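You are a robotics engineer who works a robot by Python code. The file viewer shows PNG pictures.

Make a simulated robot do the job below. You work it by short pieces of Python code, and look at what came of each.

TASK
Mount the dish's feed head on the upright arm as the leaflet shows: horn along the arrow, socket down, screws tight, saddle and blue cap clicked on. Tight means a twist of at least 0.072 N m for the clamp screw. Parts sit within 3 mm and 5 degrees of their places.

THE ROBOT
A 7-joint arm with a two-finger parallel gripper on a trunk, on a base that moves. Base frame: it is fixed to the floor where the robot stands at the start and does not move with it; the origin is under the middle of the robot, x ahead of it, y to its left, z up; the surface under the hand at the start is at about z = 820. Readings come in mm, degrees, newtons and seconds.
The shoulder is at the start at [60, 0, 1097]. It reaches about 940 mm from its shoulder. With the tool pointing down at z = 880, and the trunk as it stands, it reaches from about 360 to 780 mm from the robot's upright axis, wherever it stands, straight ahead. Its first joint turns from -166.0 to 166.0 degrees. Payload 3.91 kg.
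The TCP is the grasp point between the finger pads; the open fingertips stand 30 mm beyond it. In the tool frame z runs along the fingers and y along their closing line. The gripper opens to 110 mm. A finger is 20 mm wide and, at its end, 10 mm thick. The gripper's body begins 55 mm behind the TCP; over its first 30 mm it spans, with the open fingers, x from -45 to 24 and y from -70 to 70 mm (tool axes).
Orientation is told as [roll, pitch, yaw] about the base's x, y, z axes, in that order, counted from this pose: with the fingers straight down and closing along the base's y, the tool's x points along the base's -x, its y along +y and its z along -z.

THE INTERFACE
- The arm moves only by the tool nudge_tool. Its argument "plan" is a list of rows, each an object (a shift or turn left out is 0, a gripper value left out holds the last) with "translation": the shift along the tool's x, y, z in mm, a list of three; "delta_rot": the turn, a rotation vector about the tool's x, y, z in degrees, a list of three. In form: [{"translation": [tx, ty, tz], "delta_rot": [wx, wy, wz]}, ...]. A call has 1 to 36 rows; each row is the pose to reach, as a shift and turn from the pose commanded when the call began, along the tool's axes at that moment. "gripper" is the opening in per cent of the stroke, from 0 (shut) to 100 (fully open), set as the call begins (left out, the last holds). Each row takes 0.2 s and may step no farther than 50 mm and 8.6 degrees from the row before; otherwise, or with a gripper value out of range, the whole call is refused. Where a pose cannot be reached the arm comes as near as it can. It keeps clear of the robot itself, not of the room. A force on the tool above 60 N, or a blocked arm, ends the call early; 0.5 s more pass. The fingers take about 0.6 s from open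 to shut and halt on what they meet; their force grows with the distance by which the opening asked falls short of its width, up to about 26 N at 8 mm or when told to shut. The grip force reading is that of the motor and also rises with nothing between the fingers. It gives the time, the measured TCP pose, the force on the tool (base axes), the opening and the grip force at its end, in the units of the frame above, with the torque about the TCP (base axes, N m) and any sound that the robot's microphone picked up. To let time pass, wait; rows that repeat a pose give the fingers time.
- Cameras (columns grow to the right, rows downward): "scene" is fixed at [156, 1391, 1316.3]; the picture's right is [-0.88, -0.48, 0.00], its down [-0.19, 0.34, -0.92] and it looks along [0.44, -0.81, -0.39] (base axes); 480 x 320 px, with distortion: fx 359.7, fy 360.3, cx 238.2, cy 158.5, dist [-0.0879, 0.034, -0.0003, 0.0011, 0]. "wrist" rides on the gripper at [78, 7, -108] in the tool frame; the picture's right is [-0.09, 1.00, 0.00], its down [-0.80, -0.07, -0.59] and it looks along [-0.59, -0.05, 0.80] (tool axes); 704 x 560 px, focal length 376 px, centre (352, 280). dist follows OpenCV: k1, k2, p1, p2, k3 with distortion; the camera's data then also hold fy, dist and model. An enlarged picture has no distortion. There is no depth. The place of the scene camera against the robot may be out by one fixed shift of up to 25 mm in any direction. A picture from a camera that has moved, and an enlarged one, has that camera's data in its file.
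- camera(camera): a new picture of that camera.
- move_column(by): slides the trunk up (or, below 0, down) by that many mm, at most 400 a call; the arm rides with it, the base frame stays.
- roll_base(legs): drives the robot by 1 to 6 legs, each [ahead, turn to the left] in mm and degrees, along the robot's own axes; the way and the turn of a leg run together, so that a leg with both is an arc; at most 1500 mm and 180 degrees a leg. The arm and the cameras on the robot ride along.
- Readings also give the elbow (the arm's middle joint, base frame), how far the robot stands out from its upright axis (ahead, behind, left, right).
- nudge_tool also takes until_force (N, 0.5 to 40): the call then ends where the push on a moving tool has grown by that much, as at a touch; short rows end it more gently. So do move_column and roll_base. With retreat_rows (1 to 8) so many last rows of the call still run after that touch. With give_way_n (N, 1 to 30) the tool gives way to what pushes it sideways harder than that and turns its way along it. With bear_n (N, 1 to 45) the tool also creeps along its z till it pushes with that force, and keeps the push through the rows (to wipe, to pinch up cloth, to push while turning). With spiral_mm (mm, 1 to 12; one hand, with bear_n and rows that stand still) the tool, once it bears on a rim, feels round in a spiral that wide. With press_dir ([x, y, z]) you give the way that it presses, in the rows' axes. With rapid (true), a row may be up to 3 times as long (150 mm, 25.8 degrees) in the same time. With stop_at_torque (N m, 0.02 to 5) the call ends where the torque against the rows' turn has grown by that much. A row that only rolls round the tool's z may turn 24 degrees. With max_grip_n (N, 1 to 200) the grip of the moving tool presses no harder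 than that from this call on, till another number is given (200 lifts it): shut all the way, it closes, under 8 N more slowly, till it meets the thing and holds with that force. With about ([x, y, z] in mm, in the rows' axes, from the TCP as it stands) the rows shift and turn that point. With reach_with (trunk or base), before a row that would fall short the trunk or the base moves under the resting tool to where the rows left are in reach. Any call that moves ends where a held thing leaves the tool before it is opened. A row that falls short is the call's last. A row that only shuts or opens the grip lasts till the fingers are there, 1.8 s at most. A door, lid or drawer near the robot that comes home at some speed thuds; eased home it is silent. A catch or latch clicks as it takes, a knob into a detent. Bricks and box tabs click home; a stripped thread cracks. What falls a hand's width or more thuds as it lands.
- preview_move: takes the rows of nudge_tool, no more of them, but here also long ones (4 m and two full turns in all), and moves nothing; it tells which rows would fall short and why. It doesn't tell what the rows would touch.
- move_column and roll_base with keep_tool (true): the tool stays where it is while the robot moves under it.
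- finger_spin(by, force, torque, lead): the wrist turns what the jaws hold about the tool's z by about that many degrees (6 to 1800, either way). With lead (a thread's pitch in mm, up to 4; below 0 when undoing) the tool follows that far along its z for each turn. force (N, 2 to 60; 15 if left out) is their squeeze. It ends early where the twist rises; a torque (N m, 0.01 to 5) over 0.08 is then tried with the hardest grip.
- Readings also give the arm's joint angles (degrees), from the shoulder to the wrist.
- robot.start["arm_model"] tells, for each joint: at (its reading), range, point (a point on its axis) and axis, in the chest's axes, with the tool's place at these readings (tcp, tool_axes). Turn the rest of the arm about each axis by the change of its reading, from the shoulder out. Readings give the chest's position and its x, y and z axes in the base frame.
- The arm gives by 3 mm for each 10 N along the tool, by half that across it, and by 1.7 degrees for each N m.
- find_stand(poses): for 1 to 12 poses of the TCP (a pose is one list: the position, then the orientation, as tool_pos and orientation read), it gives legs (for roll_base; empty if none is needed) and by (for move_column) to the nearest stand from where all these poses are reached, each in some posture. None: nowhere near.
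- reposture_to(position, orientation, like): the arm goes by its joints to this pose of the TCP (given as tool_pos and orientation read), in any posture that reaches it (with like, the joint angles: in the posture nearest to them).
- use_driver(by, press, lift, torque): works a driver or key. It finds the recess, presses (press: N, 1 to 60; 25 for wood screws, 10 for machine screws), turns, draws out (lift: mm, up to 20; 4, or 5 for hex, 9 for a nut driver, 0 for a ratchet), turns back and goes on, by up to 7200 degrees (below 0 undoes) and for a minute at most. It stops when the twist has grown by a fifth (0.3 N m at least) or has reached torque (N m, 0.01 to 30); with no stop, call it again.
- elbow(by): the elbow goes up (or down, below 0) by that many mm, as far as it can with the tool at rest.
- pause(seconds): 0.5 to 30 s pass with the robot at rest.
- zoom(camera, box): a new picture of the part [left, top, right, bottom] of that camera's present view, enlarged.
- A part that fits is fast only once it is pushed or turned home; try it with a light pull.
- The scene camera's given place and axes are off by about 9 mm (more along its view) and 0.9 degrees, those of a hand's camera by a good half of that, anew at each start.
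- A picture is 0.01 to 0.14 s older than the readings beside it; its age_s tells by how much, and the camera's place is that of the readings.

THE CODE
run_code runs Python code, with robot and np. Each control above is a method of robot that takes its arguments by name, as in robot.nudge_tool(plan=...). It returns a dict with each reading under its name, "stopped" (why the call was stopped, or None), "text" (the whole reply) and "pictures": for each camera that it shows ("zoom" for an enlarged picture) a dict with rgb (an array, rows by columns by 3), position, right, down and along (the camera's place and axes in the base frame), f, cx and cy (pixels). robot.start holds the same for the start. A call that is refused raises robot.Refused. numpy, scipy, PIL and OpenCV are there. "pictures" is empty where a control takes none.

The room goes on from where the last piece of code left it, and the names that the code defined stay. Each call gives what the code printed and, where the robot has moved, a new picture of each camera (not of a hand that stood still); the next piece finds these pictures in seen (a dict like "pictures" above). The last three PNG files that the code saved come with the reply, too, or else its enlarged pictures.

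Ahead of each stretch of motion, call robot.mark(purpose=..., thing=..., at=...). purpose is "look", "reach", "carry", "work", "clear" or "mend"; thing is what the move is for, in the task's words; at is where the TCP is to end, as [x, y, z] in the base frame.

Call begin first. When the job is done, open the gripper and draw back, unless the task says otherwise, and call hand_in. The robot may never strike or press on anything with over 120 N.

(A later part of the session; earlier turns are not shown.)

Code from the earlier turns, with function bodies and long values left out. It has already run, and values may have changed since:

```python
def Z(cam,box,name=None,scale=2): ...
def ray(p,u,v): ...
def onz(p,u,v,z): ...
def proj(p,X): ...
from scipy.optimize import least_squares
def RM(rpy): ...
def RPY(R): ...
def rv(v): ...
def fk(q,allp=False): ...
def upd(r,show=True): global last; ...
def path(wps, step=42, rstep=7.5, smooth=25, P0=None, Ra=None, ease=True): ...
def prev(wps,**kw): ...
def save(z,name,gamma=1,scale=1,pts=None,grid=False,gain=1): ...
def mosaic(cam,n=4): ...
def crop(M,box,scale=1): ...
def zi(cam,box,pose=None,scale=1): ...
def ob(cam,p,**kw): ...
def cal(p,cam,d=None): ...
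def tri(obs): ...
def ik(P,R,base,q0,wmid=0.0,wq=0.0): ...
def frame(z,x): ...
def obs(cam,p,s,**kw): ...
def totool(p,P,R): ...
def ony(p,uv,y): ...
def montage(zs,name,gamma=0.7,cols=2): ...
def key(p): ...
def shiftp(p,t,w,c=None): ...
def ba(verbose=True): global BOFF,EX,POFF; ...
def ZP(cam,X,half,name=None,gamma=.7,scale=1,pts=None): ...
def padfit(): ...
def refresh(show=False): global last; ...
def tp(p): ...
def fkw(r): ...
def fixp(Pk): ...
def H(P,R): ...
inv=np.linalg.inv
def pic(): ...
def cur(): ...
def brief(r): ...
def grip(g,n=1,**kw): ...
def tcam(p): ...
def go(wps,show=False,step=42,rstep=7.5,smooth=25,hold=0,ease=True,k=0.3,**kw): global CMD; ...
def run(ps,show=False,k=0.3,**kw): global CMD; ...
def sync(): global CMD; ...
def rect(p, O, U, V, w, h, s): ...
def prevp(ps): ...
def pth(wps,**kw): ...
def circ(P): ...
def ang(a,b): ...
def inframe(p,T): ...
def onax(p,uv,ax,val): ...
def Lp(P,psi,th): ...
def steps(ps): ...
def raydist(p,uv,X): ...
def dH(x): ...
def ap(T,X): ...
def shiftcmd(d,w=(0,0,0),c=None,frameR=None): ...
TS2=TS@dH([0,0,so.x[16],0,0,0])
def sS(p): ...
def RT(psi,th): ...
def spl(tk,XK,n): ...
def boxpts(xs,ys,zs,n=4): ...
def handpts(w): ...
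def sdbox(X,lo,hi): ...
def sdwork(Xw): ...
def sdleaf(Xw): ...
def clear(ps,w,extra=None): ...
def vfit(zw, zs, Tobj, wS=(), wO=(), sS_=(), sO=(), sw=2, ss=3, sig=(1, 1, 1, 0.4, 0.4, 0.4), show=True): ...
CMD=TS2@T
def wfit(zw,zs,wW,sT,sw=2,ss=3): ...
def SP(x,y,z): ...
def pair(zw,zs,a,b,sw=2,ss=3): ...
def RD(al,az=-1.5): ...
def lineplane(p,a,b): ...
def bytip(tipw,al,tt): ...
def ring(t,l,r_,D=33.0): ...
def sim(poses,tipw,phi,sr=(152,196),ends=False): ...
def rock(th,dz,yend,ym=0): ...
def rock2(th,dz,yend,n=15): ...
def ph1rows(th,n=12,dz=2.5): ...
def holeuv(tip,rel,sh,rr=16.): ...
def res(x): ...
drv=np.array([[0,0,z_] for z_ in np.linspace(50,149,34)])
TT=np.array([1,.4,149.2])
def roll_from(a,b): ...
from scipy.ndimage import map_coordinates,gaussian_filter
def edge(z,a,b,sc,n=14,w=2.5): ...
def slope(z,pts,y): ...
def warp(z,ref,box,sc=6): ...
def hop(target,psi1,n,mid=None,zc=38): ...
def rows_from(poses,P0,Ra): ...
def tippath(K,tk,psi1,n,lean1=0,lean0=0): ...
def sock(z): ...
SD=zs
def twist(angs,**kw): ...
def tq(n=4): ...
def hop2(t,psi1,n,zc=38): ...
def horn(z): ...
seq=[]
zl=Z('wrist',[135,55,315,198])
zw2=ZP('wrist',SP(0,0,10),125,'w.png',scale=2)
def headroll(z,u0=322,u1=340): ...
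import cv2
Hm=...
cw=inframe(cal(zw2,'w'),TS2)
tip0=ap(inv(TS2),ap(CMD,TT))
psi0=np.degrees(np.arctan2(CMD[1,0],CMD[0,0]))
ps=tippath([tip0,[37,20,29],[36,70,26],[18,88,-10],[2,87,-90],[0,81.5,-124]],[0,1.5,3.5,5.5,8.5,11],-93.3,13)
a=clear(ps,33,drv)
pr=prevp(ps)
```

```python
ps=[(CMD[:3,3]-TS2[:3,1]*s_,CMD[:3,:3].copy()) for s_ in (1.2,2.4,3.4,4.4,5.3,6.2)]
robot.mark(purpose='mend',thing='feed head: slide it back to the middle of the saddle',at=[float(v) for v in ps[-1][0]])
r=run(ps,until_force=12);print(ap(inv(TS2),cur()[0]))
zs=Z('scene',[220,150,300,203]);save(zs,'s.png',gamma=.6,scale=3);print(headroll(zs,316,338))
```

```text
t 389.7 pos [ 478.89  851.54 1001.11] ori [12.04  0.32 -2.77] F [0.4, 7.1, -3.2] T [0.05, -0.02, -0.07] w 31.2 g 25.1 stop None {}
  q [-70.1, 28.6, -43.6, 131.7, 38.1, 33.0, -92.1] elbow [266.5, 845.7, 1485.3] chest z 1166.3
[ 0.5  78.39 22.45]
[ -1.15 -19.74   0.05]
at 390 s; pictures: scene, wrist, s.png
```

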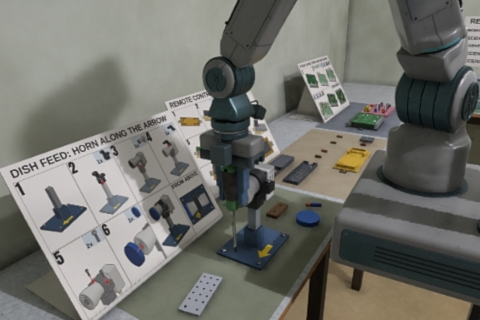

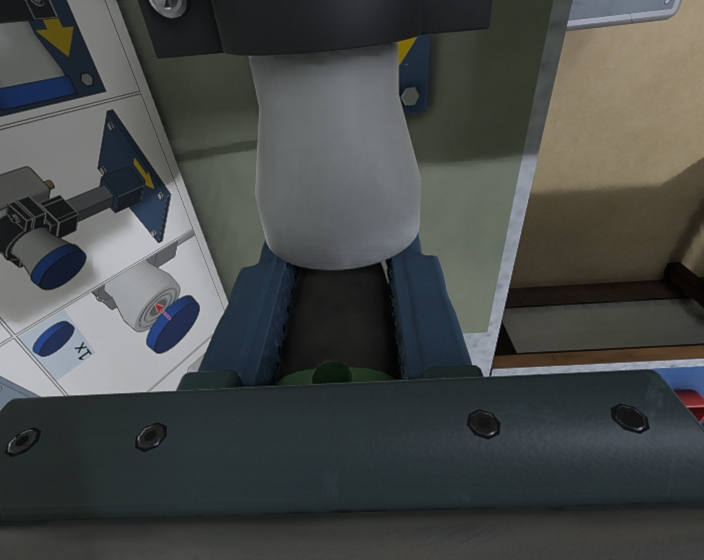

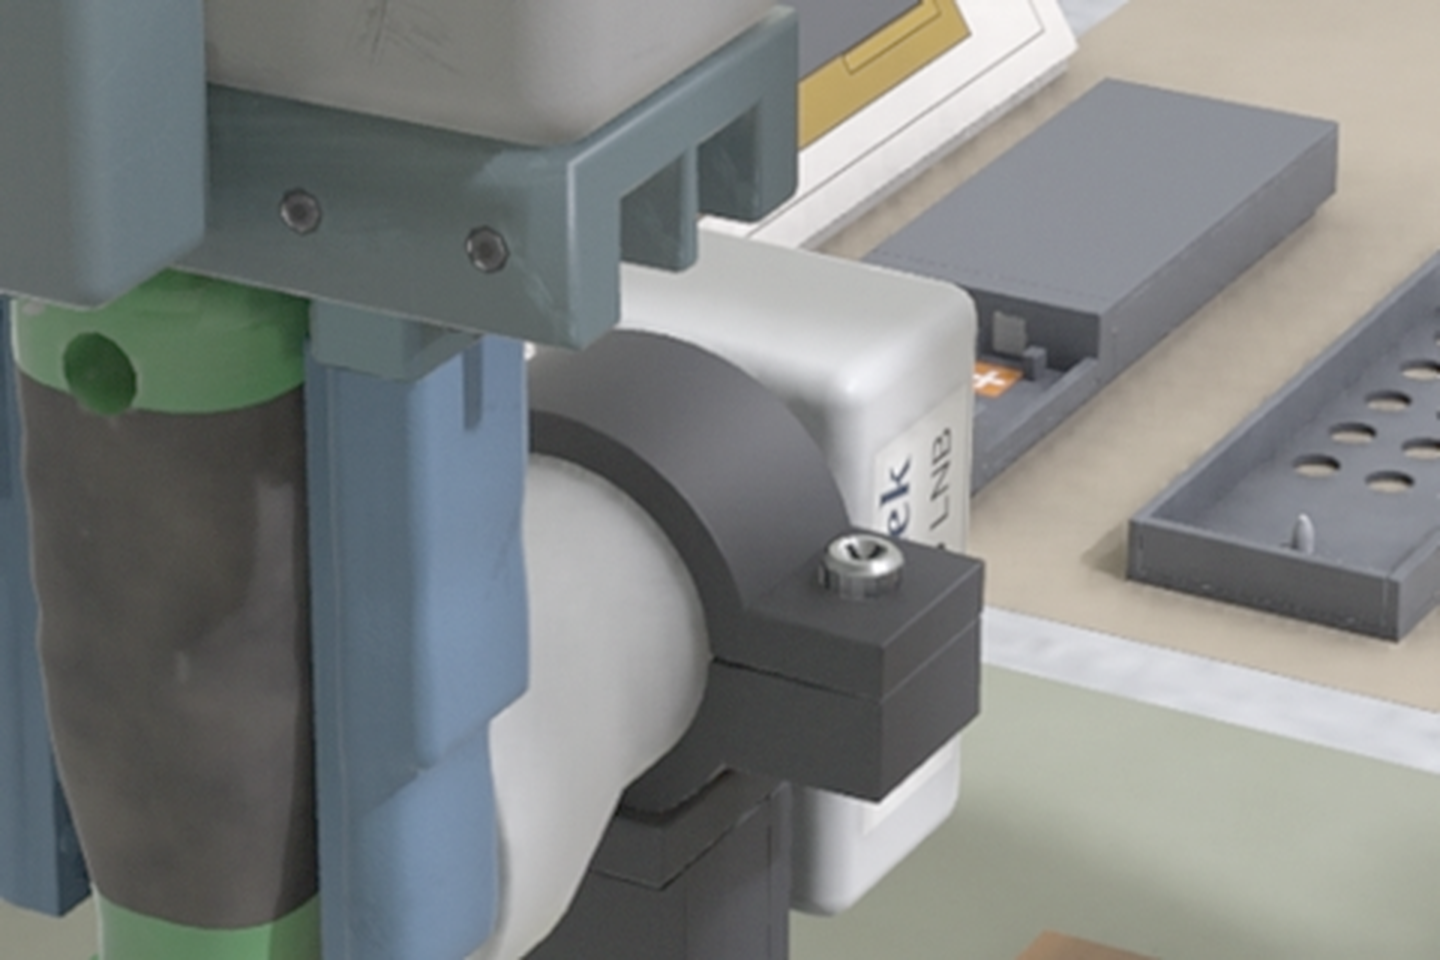

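```python
ps=[(CMD[:3,3]-TS2[:3,1]*s_,CMD[:3,:3].copy()) for s_ in (.8,1.6,2.4,3.2)]
r=run(ps,until_force=12);print(ap(inv(TS2),cur()[0]))
zs=Z('scene',[220,150,300,203]);save(zs,'s.png',gamma=.6,scale=3);print(headroll(zs,316,338))
```

```text
t 390.8 pos [ 479.39  852.18 1001.25] ori [12.22  0.36 -2.68] F [4.0, 15.5, -3.7] T [0.1, 0.0, -0.06] w 31.2 g 24.7 stop None {}
  q [-69.8, 28.3, -43.4, 132.0, 38.2, 32.8, -92.5] elbow [266.9, 845.4, 1487.0] chest z 1165.3
[ 0.97 79.07 22.58]
[ -1.29 -19.92   0.05]
at 391 s; pictures: scene, wrist, s.png
```

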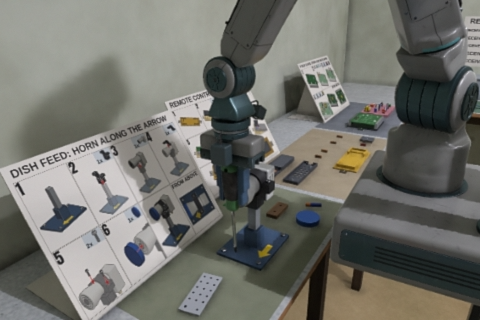

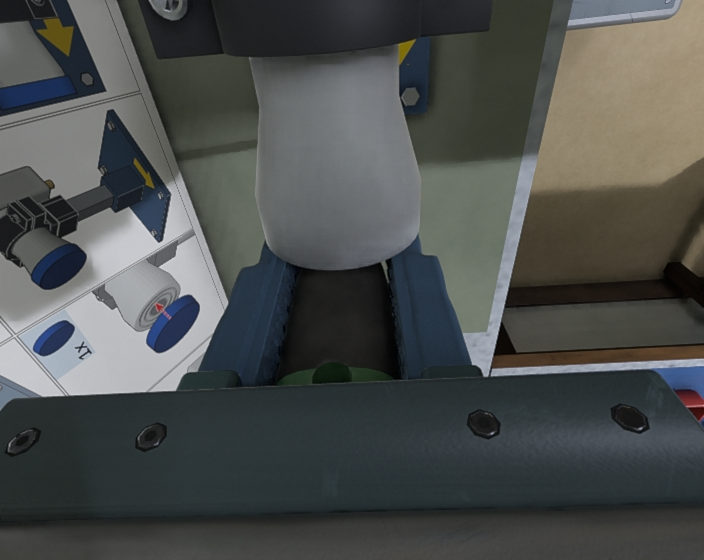

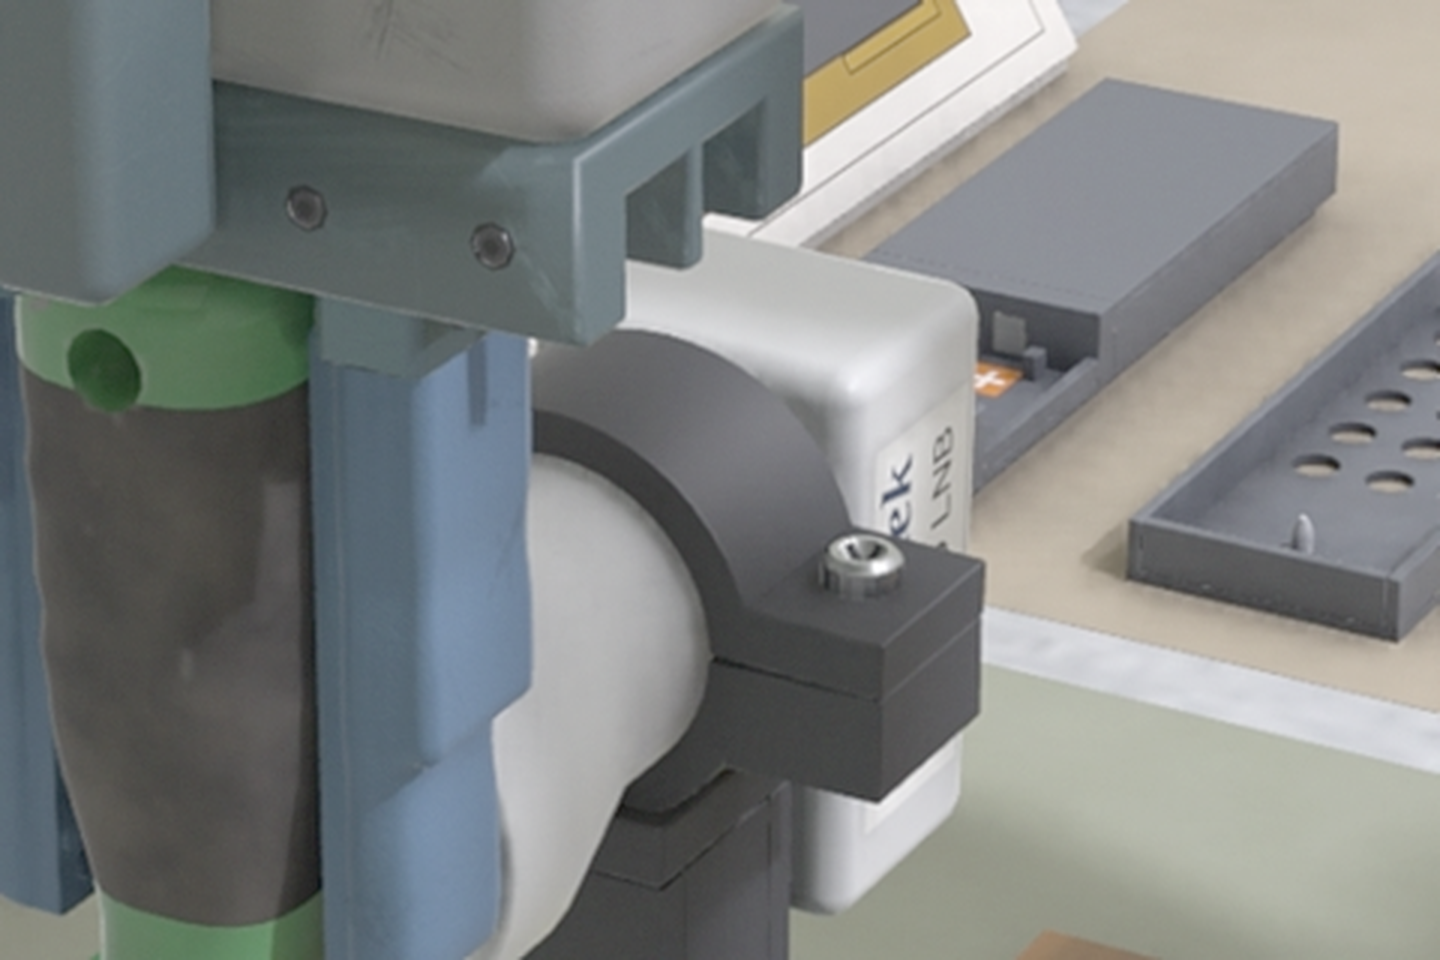

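```python
r=upd(robot.pause(seconds=2),False);brief(r)
zs=Z('scene',[220,150,300,203]);save(zs,'s.png',gamma=.6,scale=3);print(headroll(zs,316,338))
```

```text
t 392.8 pos [ 477.12  852.45 1002.06] ori [12.15  0.26 -2.63] F [2.0, 13.0, -2.3] T [0.12, -0.02, -0.07] w 31.2 g 24.8 stop None {'mean force': [1.88, 14.13, -3.42]}
[ -1.1  -20.04   0.78]
at 393 s; pictures: scene, wrist, s.png
```

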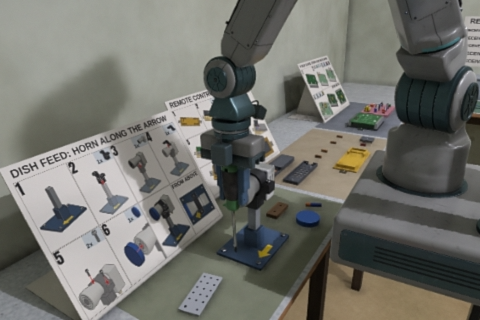

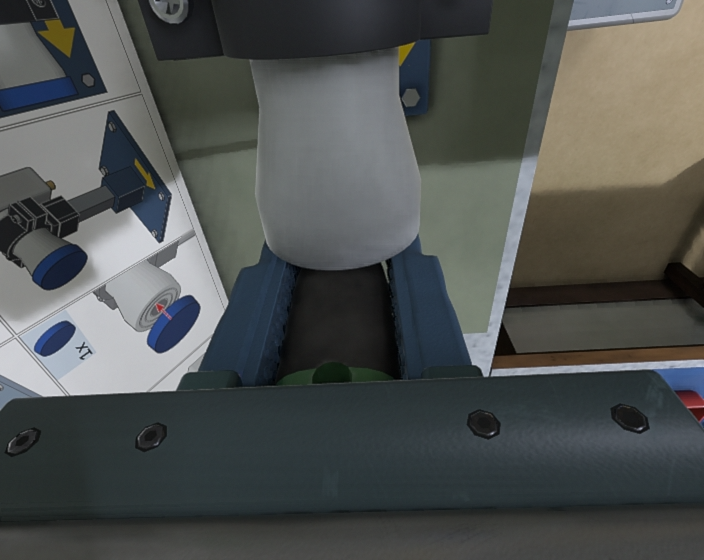

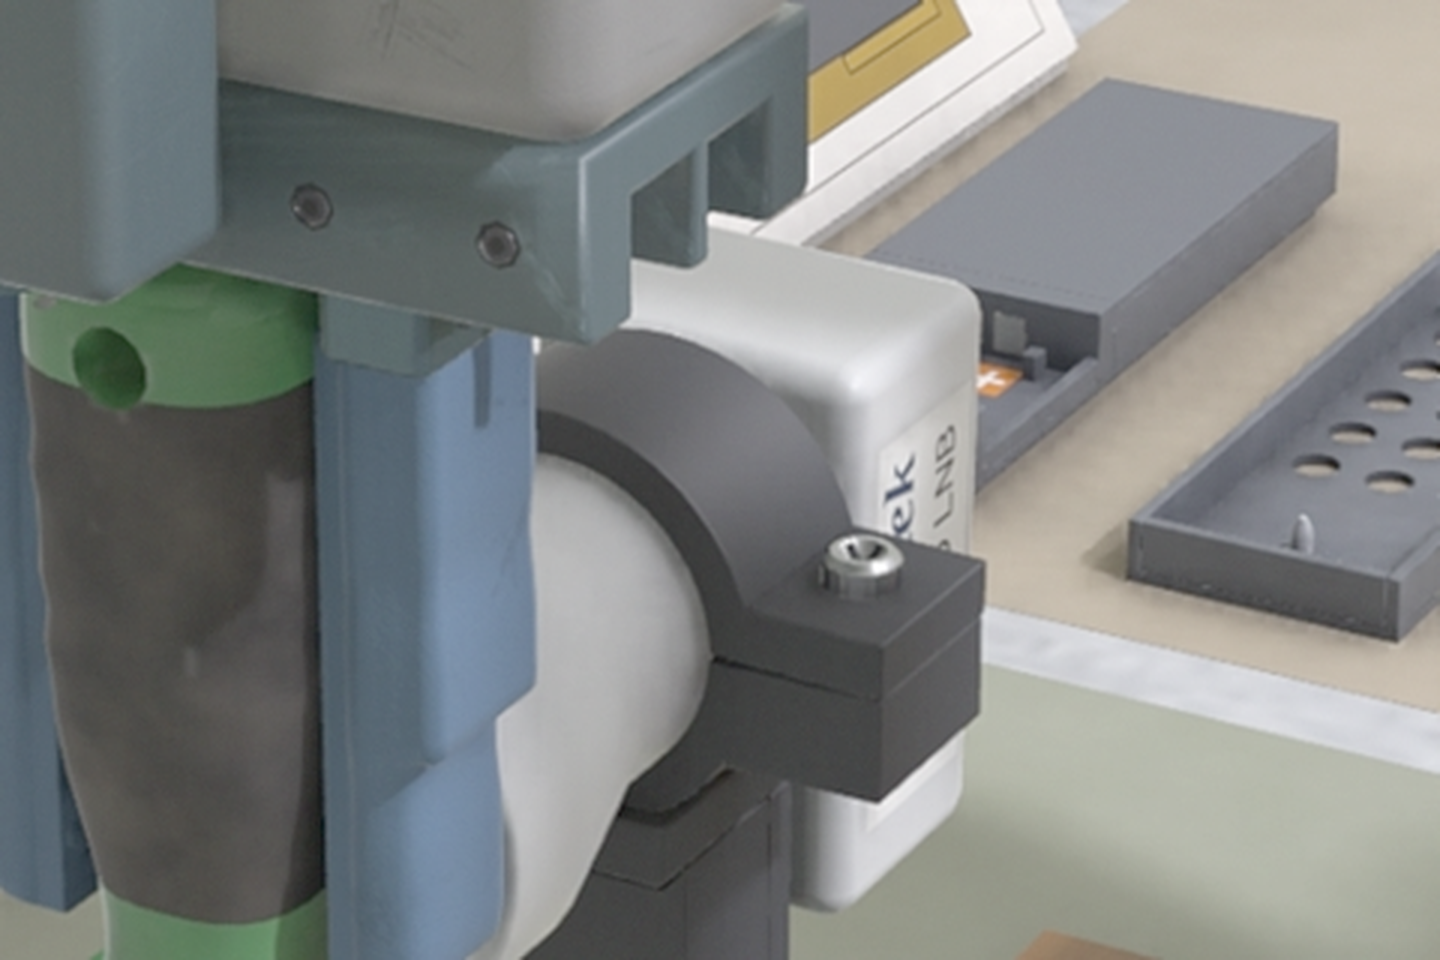

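```python
def headroll(z,u0=316,u1=340):
    im=gaussian_filter(z['rgb'].astype(float),(.5,.5,0));pts=[]
    for v in list(range(106,116,1))+list(range(140,152,1))+list(range(250,258,1)):
        us=np.arange(u0,u1,.1);ch=im.mean(2) if v<200 else im[...,2]-.8*im[...,1]
        pr=map_coordinates(ch,[np.full_like(us,v),us],order=3);g=-np.gradient(pr);pts.append((us[g.argmax()]+.5,v+.5))
    c=sS(z);X=np.array([onax(c,p,1,-55) for p in np.array(pts)])
    s=least_squares(lambda k:X[:,0]-k[0]*X[:,2]-k[1],[0,np.median(X[:,0])],loss='cauchy',f_scale=.1)
    return 'roll %.2f  slide %.2f'%(np.degrees(s.x[0]),(s.x[1]+22.1)/.52)
print(headroll(SD),headroll(seq[-1]),headroll(zs))
ps=[(CMD[:3,3]-TS2[:3,1]*s_,CMD[:3,:3].copy()) for s_ in np.linspace(0.6,3.2,30)]
r=run(ps,until_force=12);print(ap(inv(TS2),cur()[0]))
zs=Z('scene',[220,150,300,203]);save(zs,'s.png',gamma=.6,scale=3);print(headroll(zs))
```

```text
roll -1.12  slide 0.28 roll -1.08  slide 4.63 roll -1.29  slide 3.52
t 399.0 pos [ 478.14  849.26 1003.37] ori [12.31  0.36 -2.62] F [0.0, 14.3, -3.3] T [0.1, -0.01, -0.15] w 31.2 g 25.7 stop None {}
  q [-69.4, 28.1, -43.2, 132.3, 38.0, 32.5, -92.7] elbow [266.6, 841.3, 1487.1] chest z 1165.3
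[-0.11 76.08 24.7 ]
roll -1.28  slide 1.79
at 399 s; pictures: scene, wrist, s.png
```

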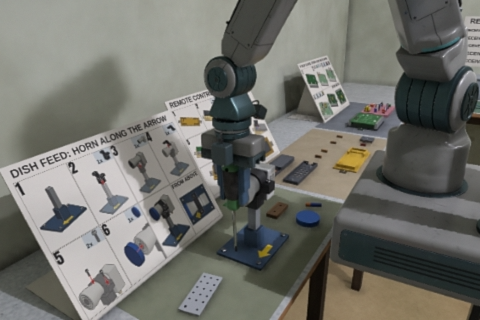

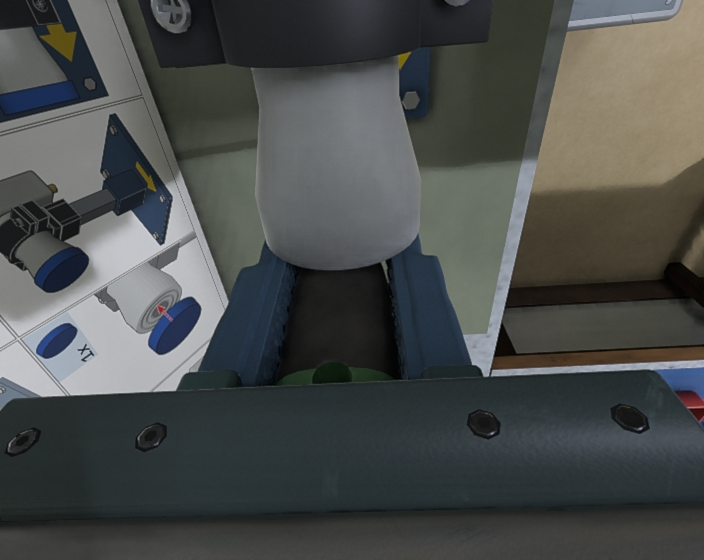

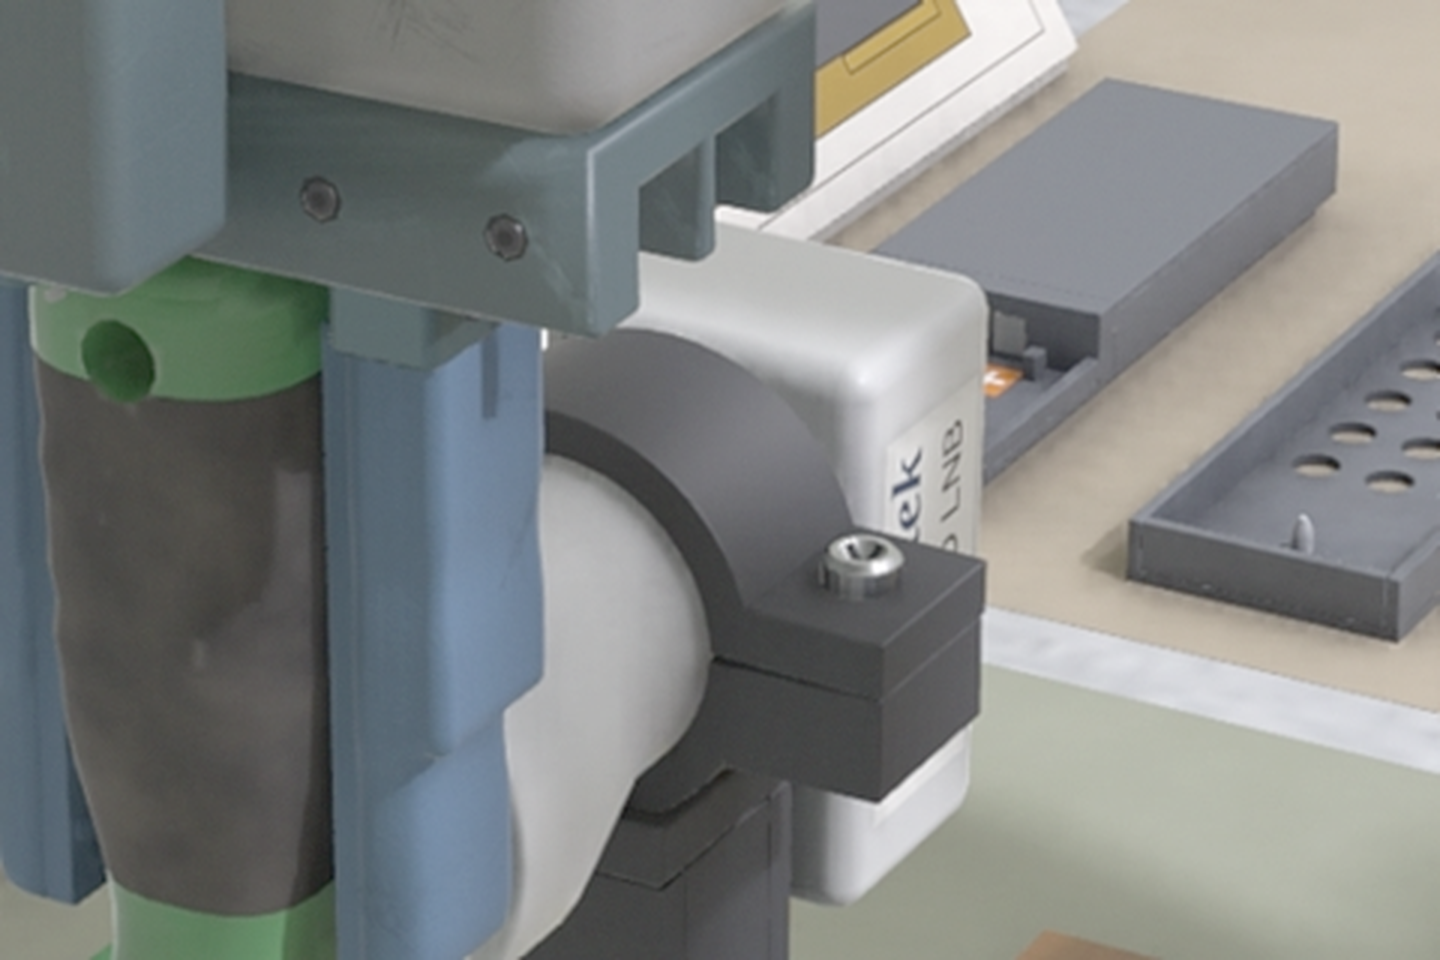

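```python
ps=[(CMD[:3,3]-TS2[:3,1]*s_,CMD[:3,:3].copy()) for s_ in np.linspace(0.5,2.3,24)]
r=run(ps,until_force=12);print(ap(inv(TS2),cur()[0]))
zs=Z('scene',[220,150,300,203]);save(zs,'s.png',gamma=.6,scale=3);print(headroll(zs))
```

```text
t 404.0 pos [ 478.37  847.6  1002.67] ori [12.23  0.24 -2.64] F [0.8, 16.8, -4.4] T [0.13, -0.02, -0.12] w 31.2 g 24.8 stop None {}
  q [-69.1, 27.9, -43.1, 132.5, 37.9, 32.3, -92.8] elbow [267.4, 841.3, 1490.7] chest z 1165.2
[ 0.22 74.43 24.01]
roll -1.23  slide 0.25
at 404 s; pictures: scene, wrist, s.png
```

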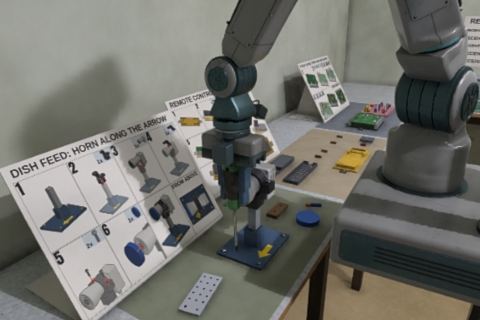

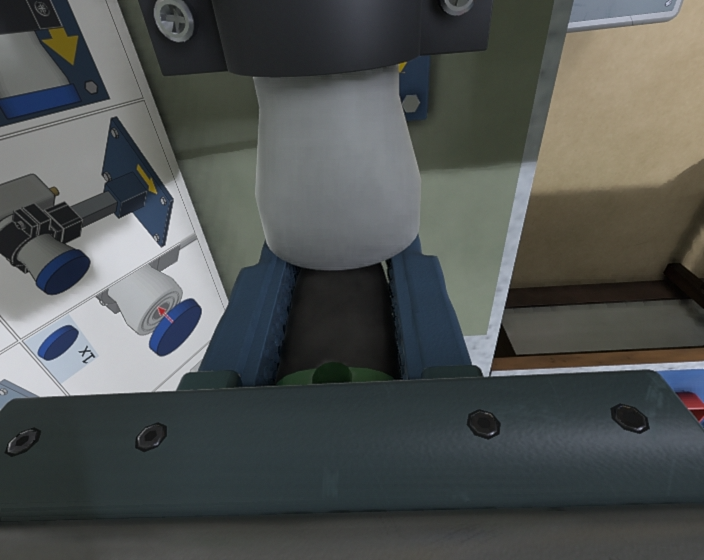

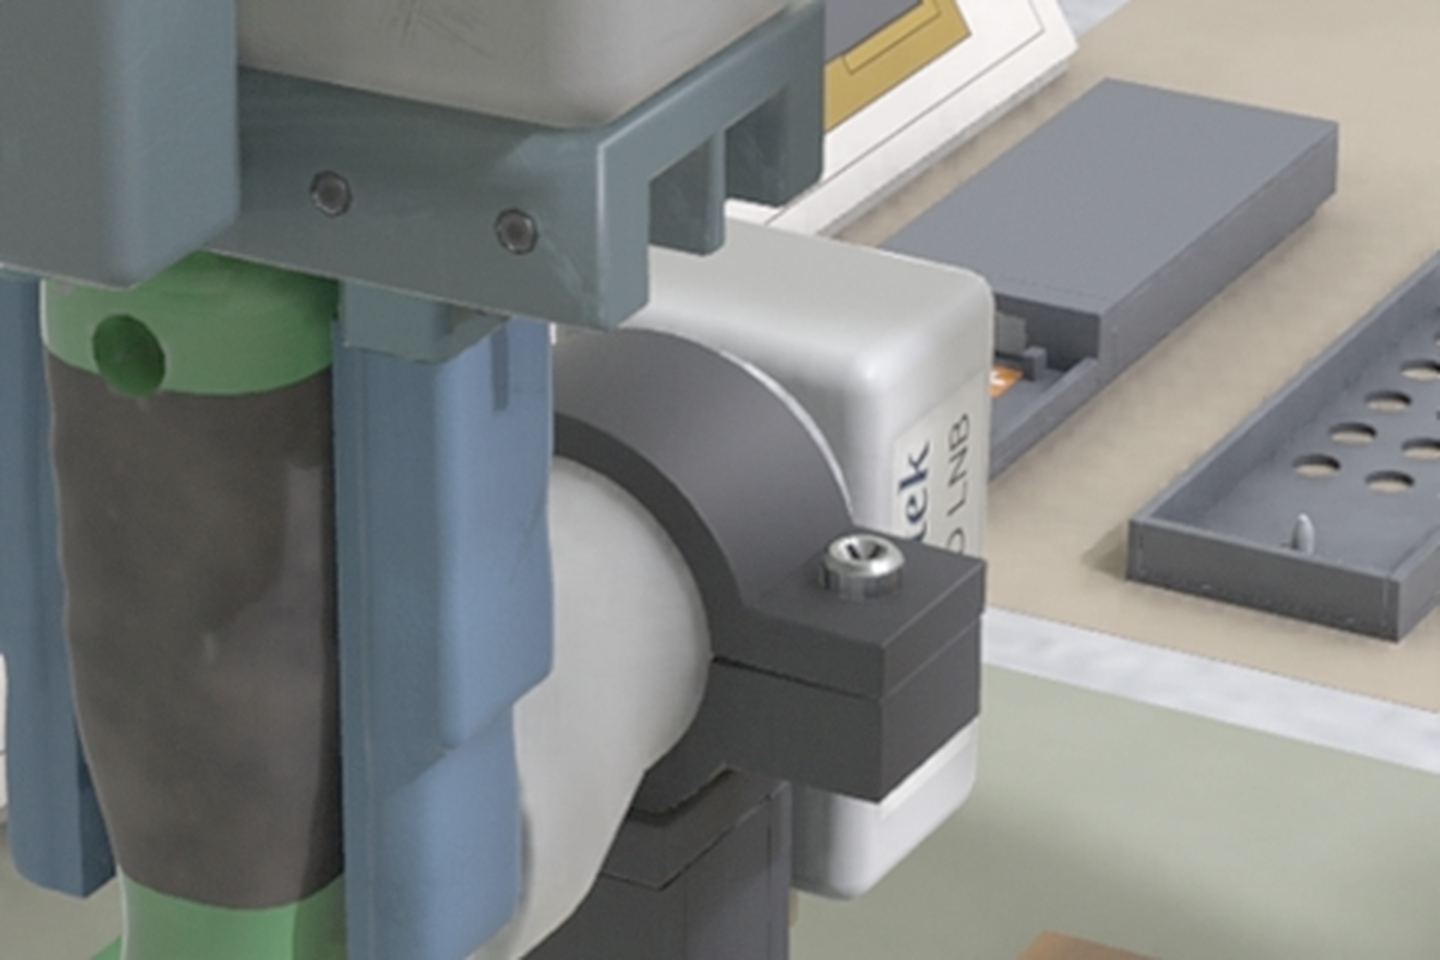

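```python
tip0=ap(inv(TS2),ap(CMD,TT));psi0=np.degrees(np.arctan2(CMD[1,0],CMD[0,0]));print(tip0,psi0)
ps=tippath([tip0,tip0+[0,9,2],[3,85,-88],[18,85,-10],[36,66,26],[36,18,28],[33.2,0.5,23],[33.2,0,18]],[0,1.2,3,6,8,10,11.3,12.5],-102,15)
print(steps(ps));a=clear(ps,33,drv);print(np.round(a[:,0]))
robot.mark(purpose='carry',thing='screwdriver to the far clamp screw',at=[float(v) for v in ps[-1][0]])
r=run(ps)
zw=ZP('wrist',SP(33,0,17),45,'w.png',scale=2)
zs=Z('scene',[220,150,300,203]);save(zs,'s.png',gamma=.6,scale=3);print(headroll(zs),horn(zs))
```

```text
[  -0.83   71.41 -125.24] -93.05021683976663
(np.float64(23.74233907873079), np.float64(0.6392702257309666))
clearance work/leaflet/table [  4.41 129.06  34.67] [0 0 0]
[ 4.  8. 10. 15. 21. 21. 21. 18. 11.  9. 10. 10. 14. 13. 13.]
t 407.5 pos [ 504.74  767.79 1146.11] ori [ 11.55  -0.2  -11.44] F [0.5, -0.6, -1.0] T [-0.05, 0.05, 0.0] w 31.2 g 24.7 stop None {}
  q [-83.2, 8.8, -68.5, 125.4, 9.9, 51.8, -71.6] elbow [210.6, 730.6, 1537.2] chest z 1164.0
roll -1.06  slide 0.18 (array([314.2, 801.1]), array([ 0.  , 63.9 ,  0.42]))
at 407 s; pictures: scene, wrist, w.png, s.png
```

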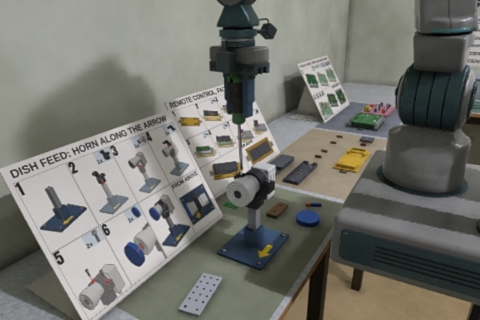

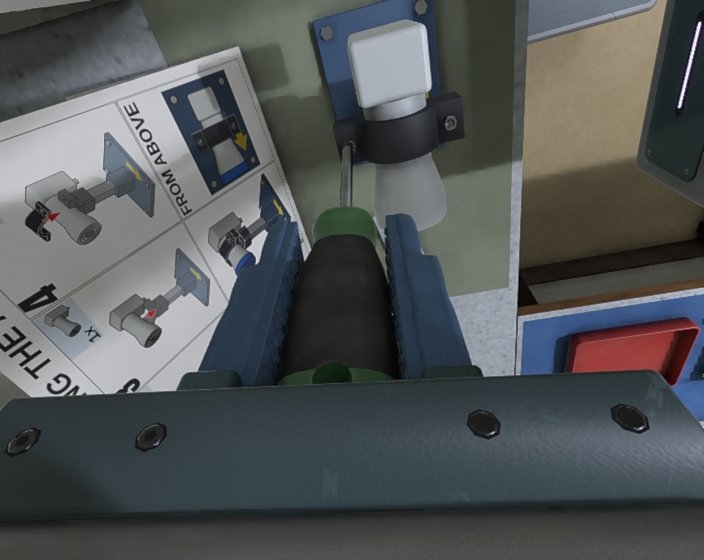

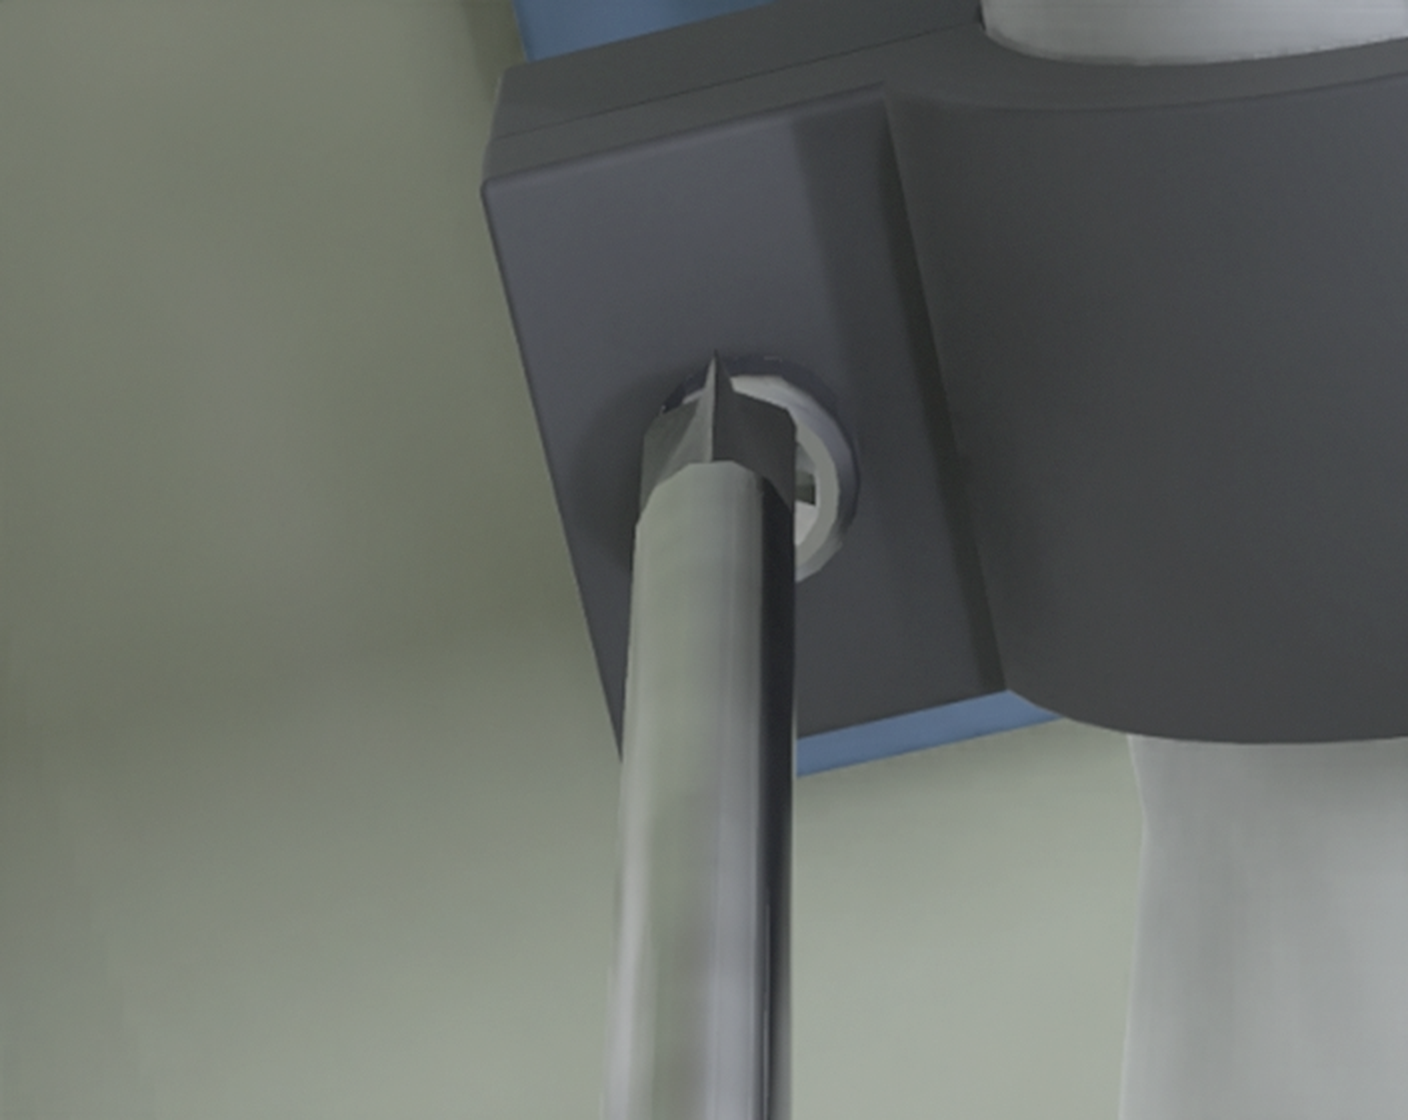

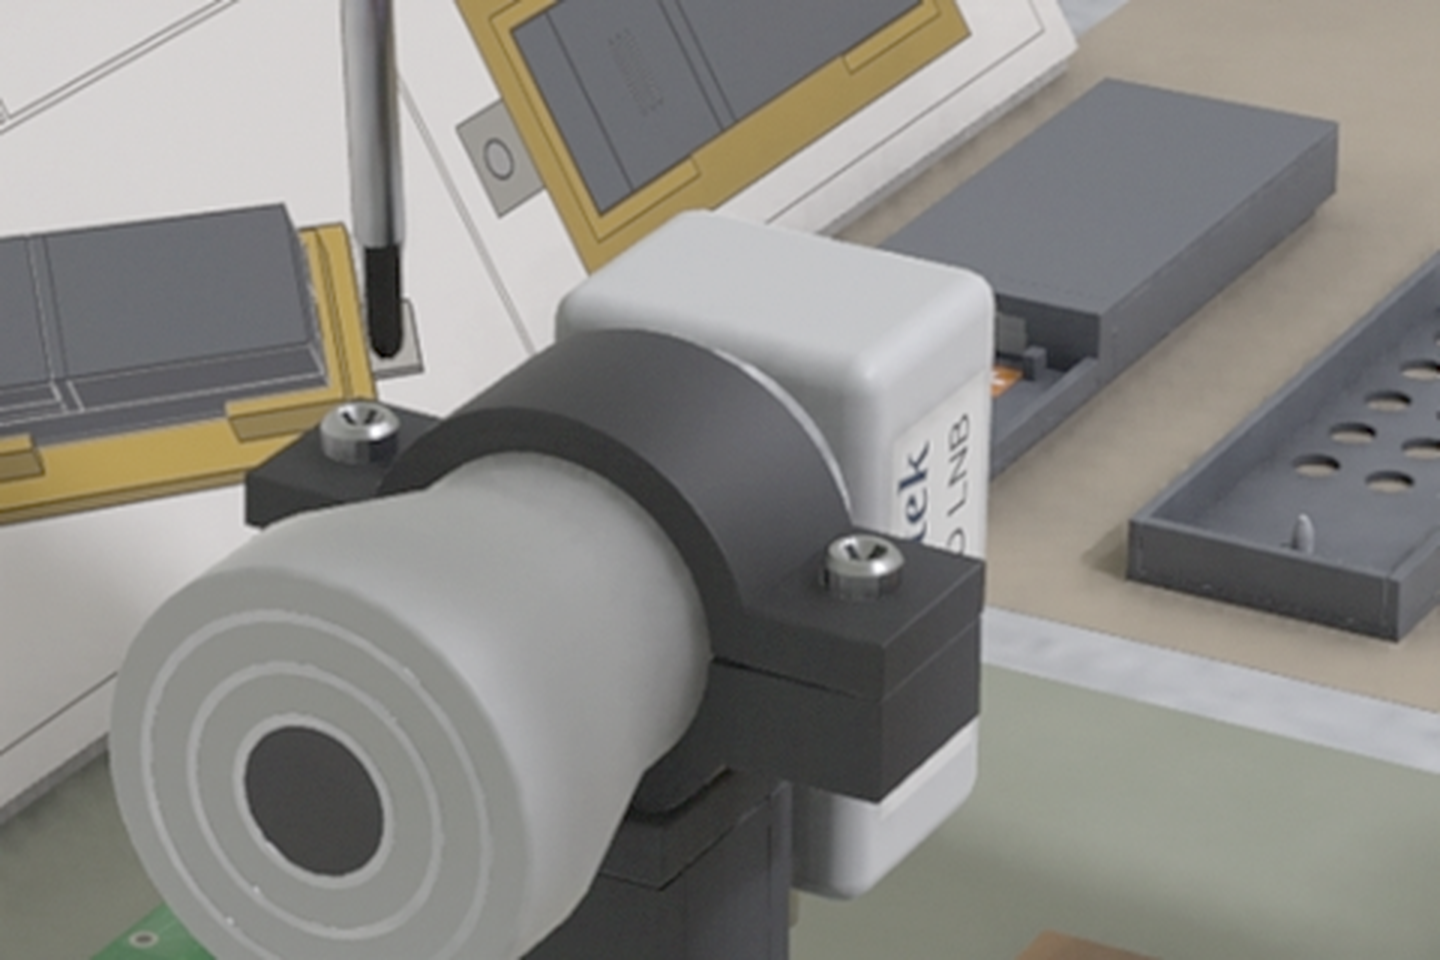

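```python
Xt,e1=pair(zw,zs,(721,412),(387,356));Xh,e2=pair(zw,zs,(750,488),(359,415));print(Xt-Xh,e1,e2);SE=zs
TT=np.r_[onax(tcam(zw),np.array([721,412])/2,2,149.2)];print(TT)
sync();d=TS2[:3,:3]@(Xh-Xt+[0,0,5.3]);R_=RT(-102,90);tip0=ap(CMD,TT)
ps=[(tip0+d*t-R_@TT,R_) for t in (.4,.85,1)]
r=run(ps)
zw=ZP('wrist',SP(33,0,17),45,'w.png',scale=2)
zs=Z('scene',[220,150,300,203]);save(zs,'s.png',gamma=.6,scale=3)
```

```text
[-0.38 -5.14  5.75] [ 0.44 -0.79 -0.19] [ 0.63 -1.13 -0.28]
[  1.19   0.25 149.2 ]
t 408.6 pos [ 506.94  771.74 1147.47] ori [ 12.33  -0.15 -11.97] F [0.0, -1.5, -1.2] T [0.0, 0.0, -0.01] w 31.2 g 24.9 stop None {}
  q [-82.7, 9.0, -68.0, 125.4, 11.0, 51.4, -71.7] elbow [212.0, 730.3, 1537.4] chest z 1164.0
at 409 s; pictures: scene, wrist, w.png, s.png
```

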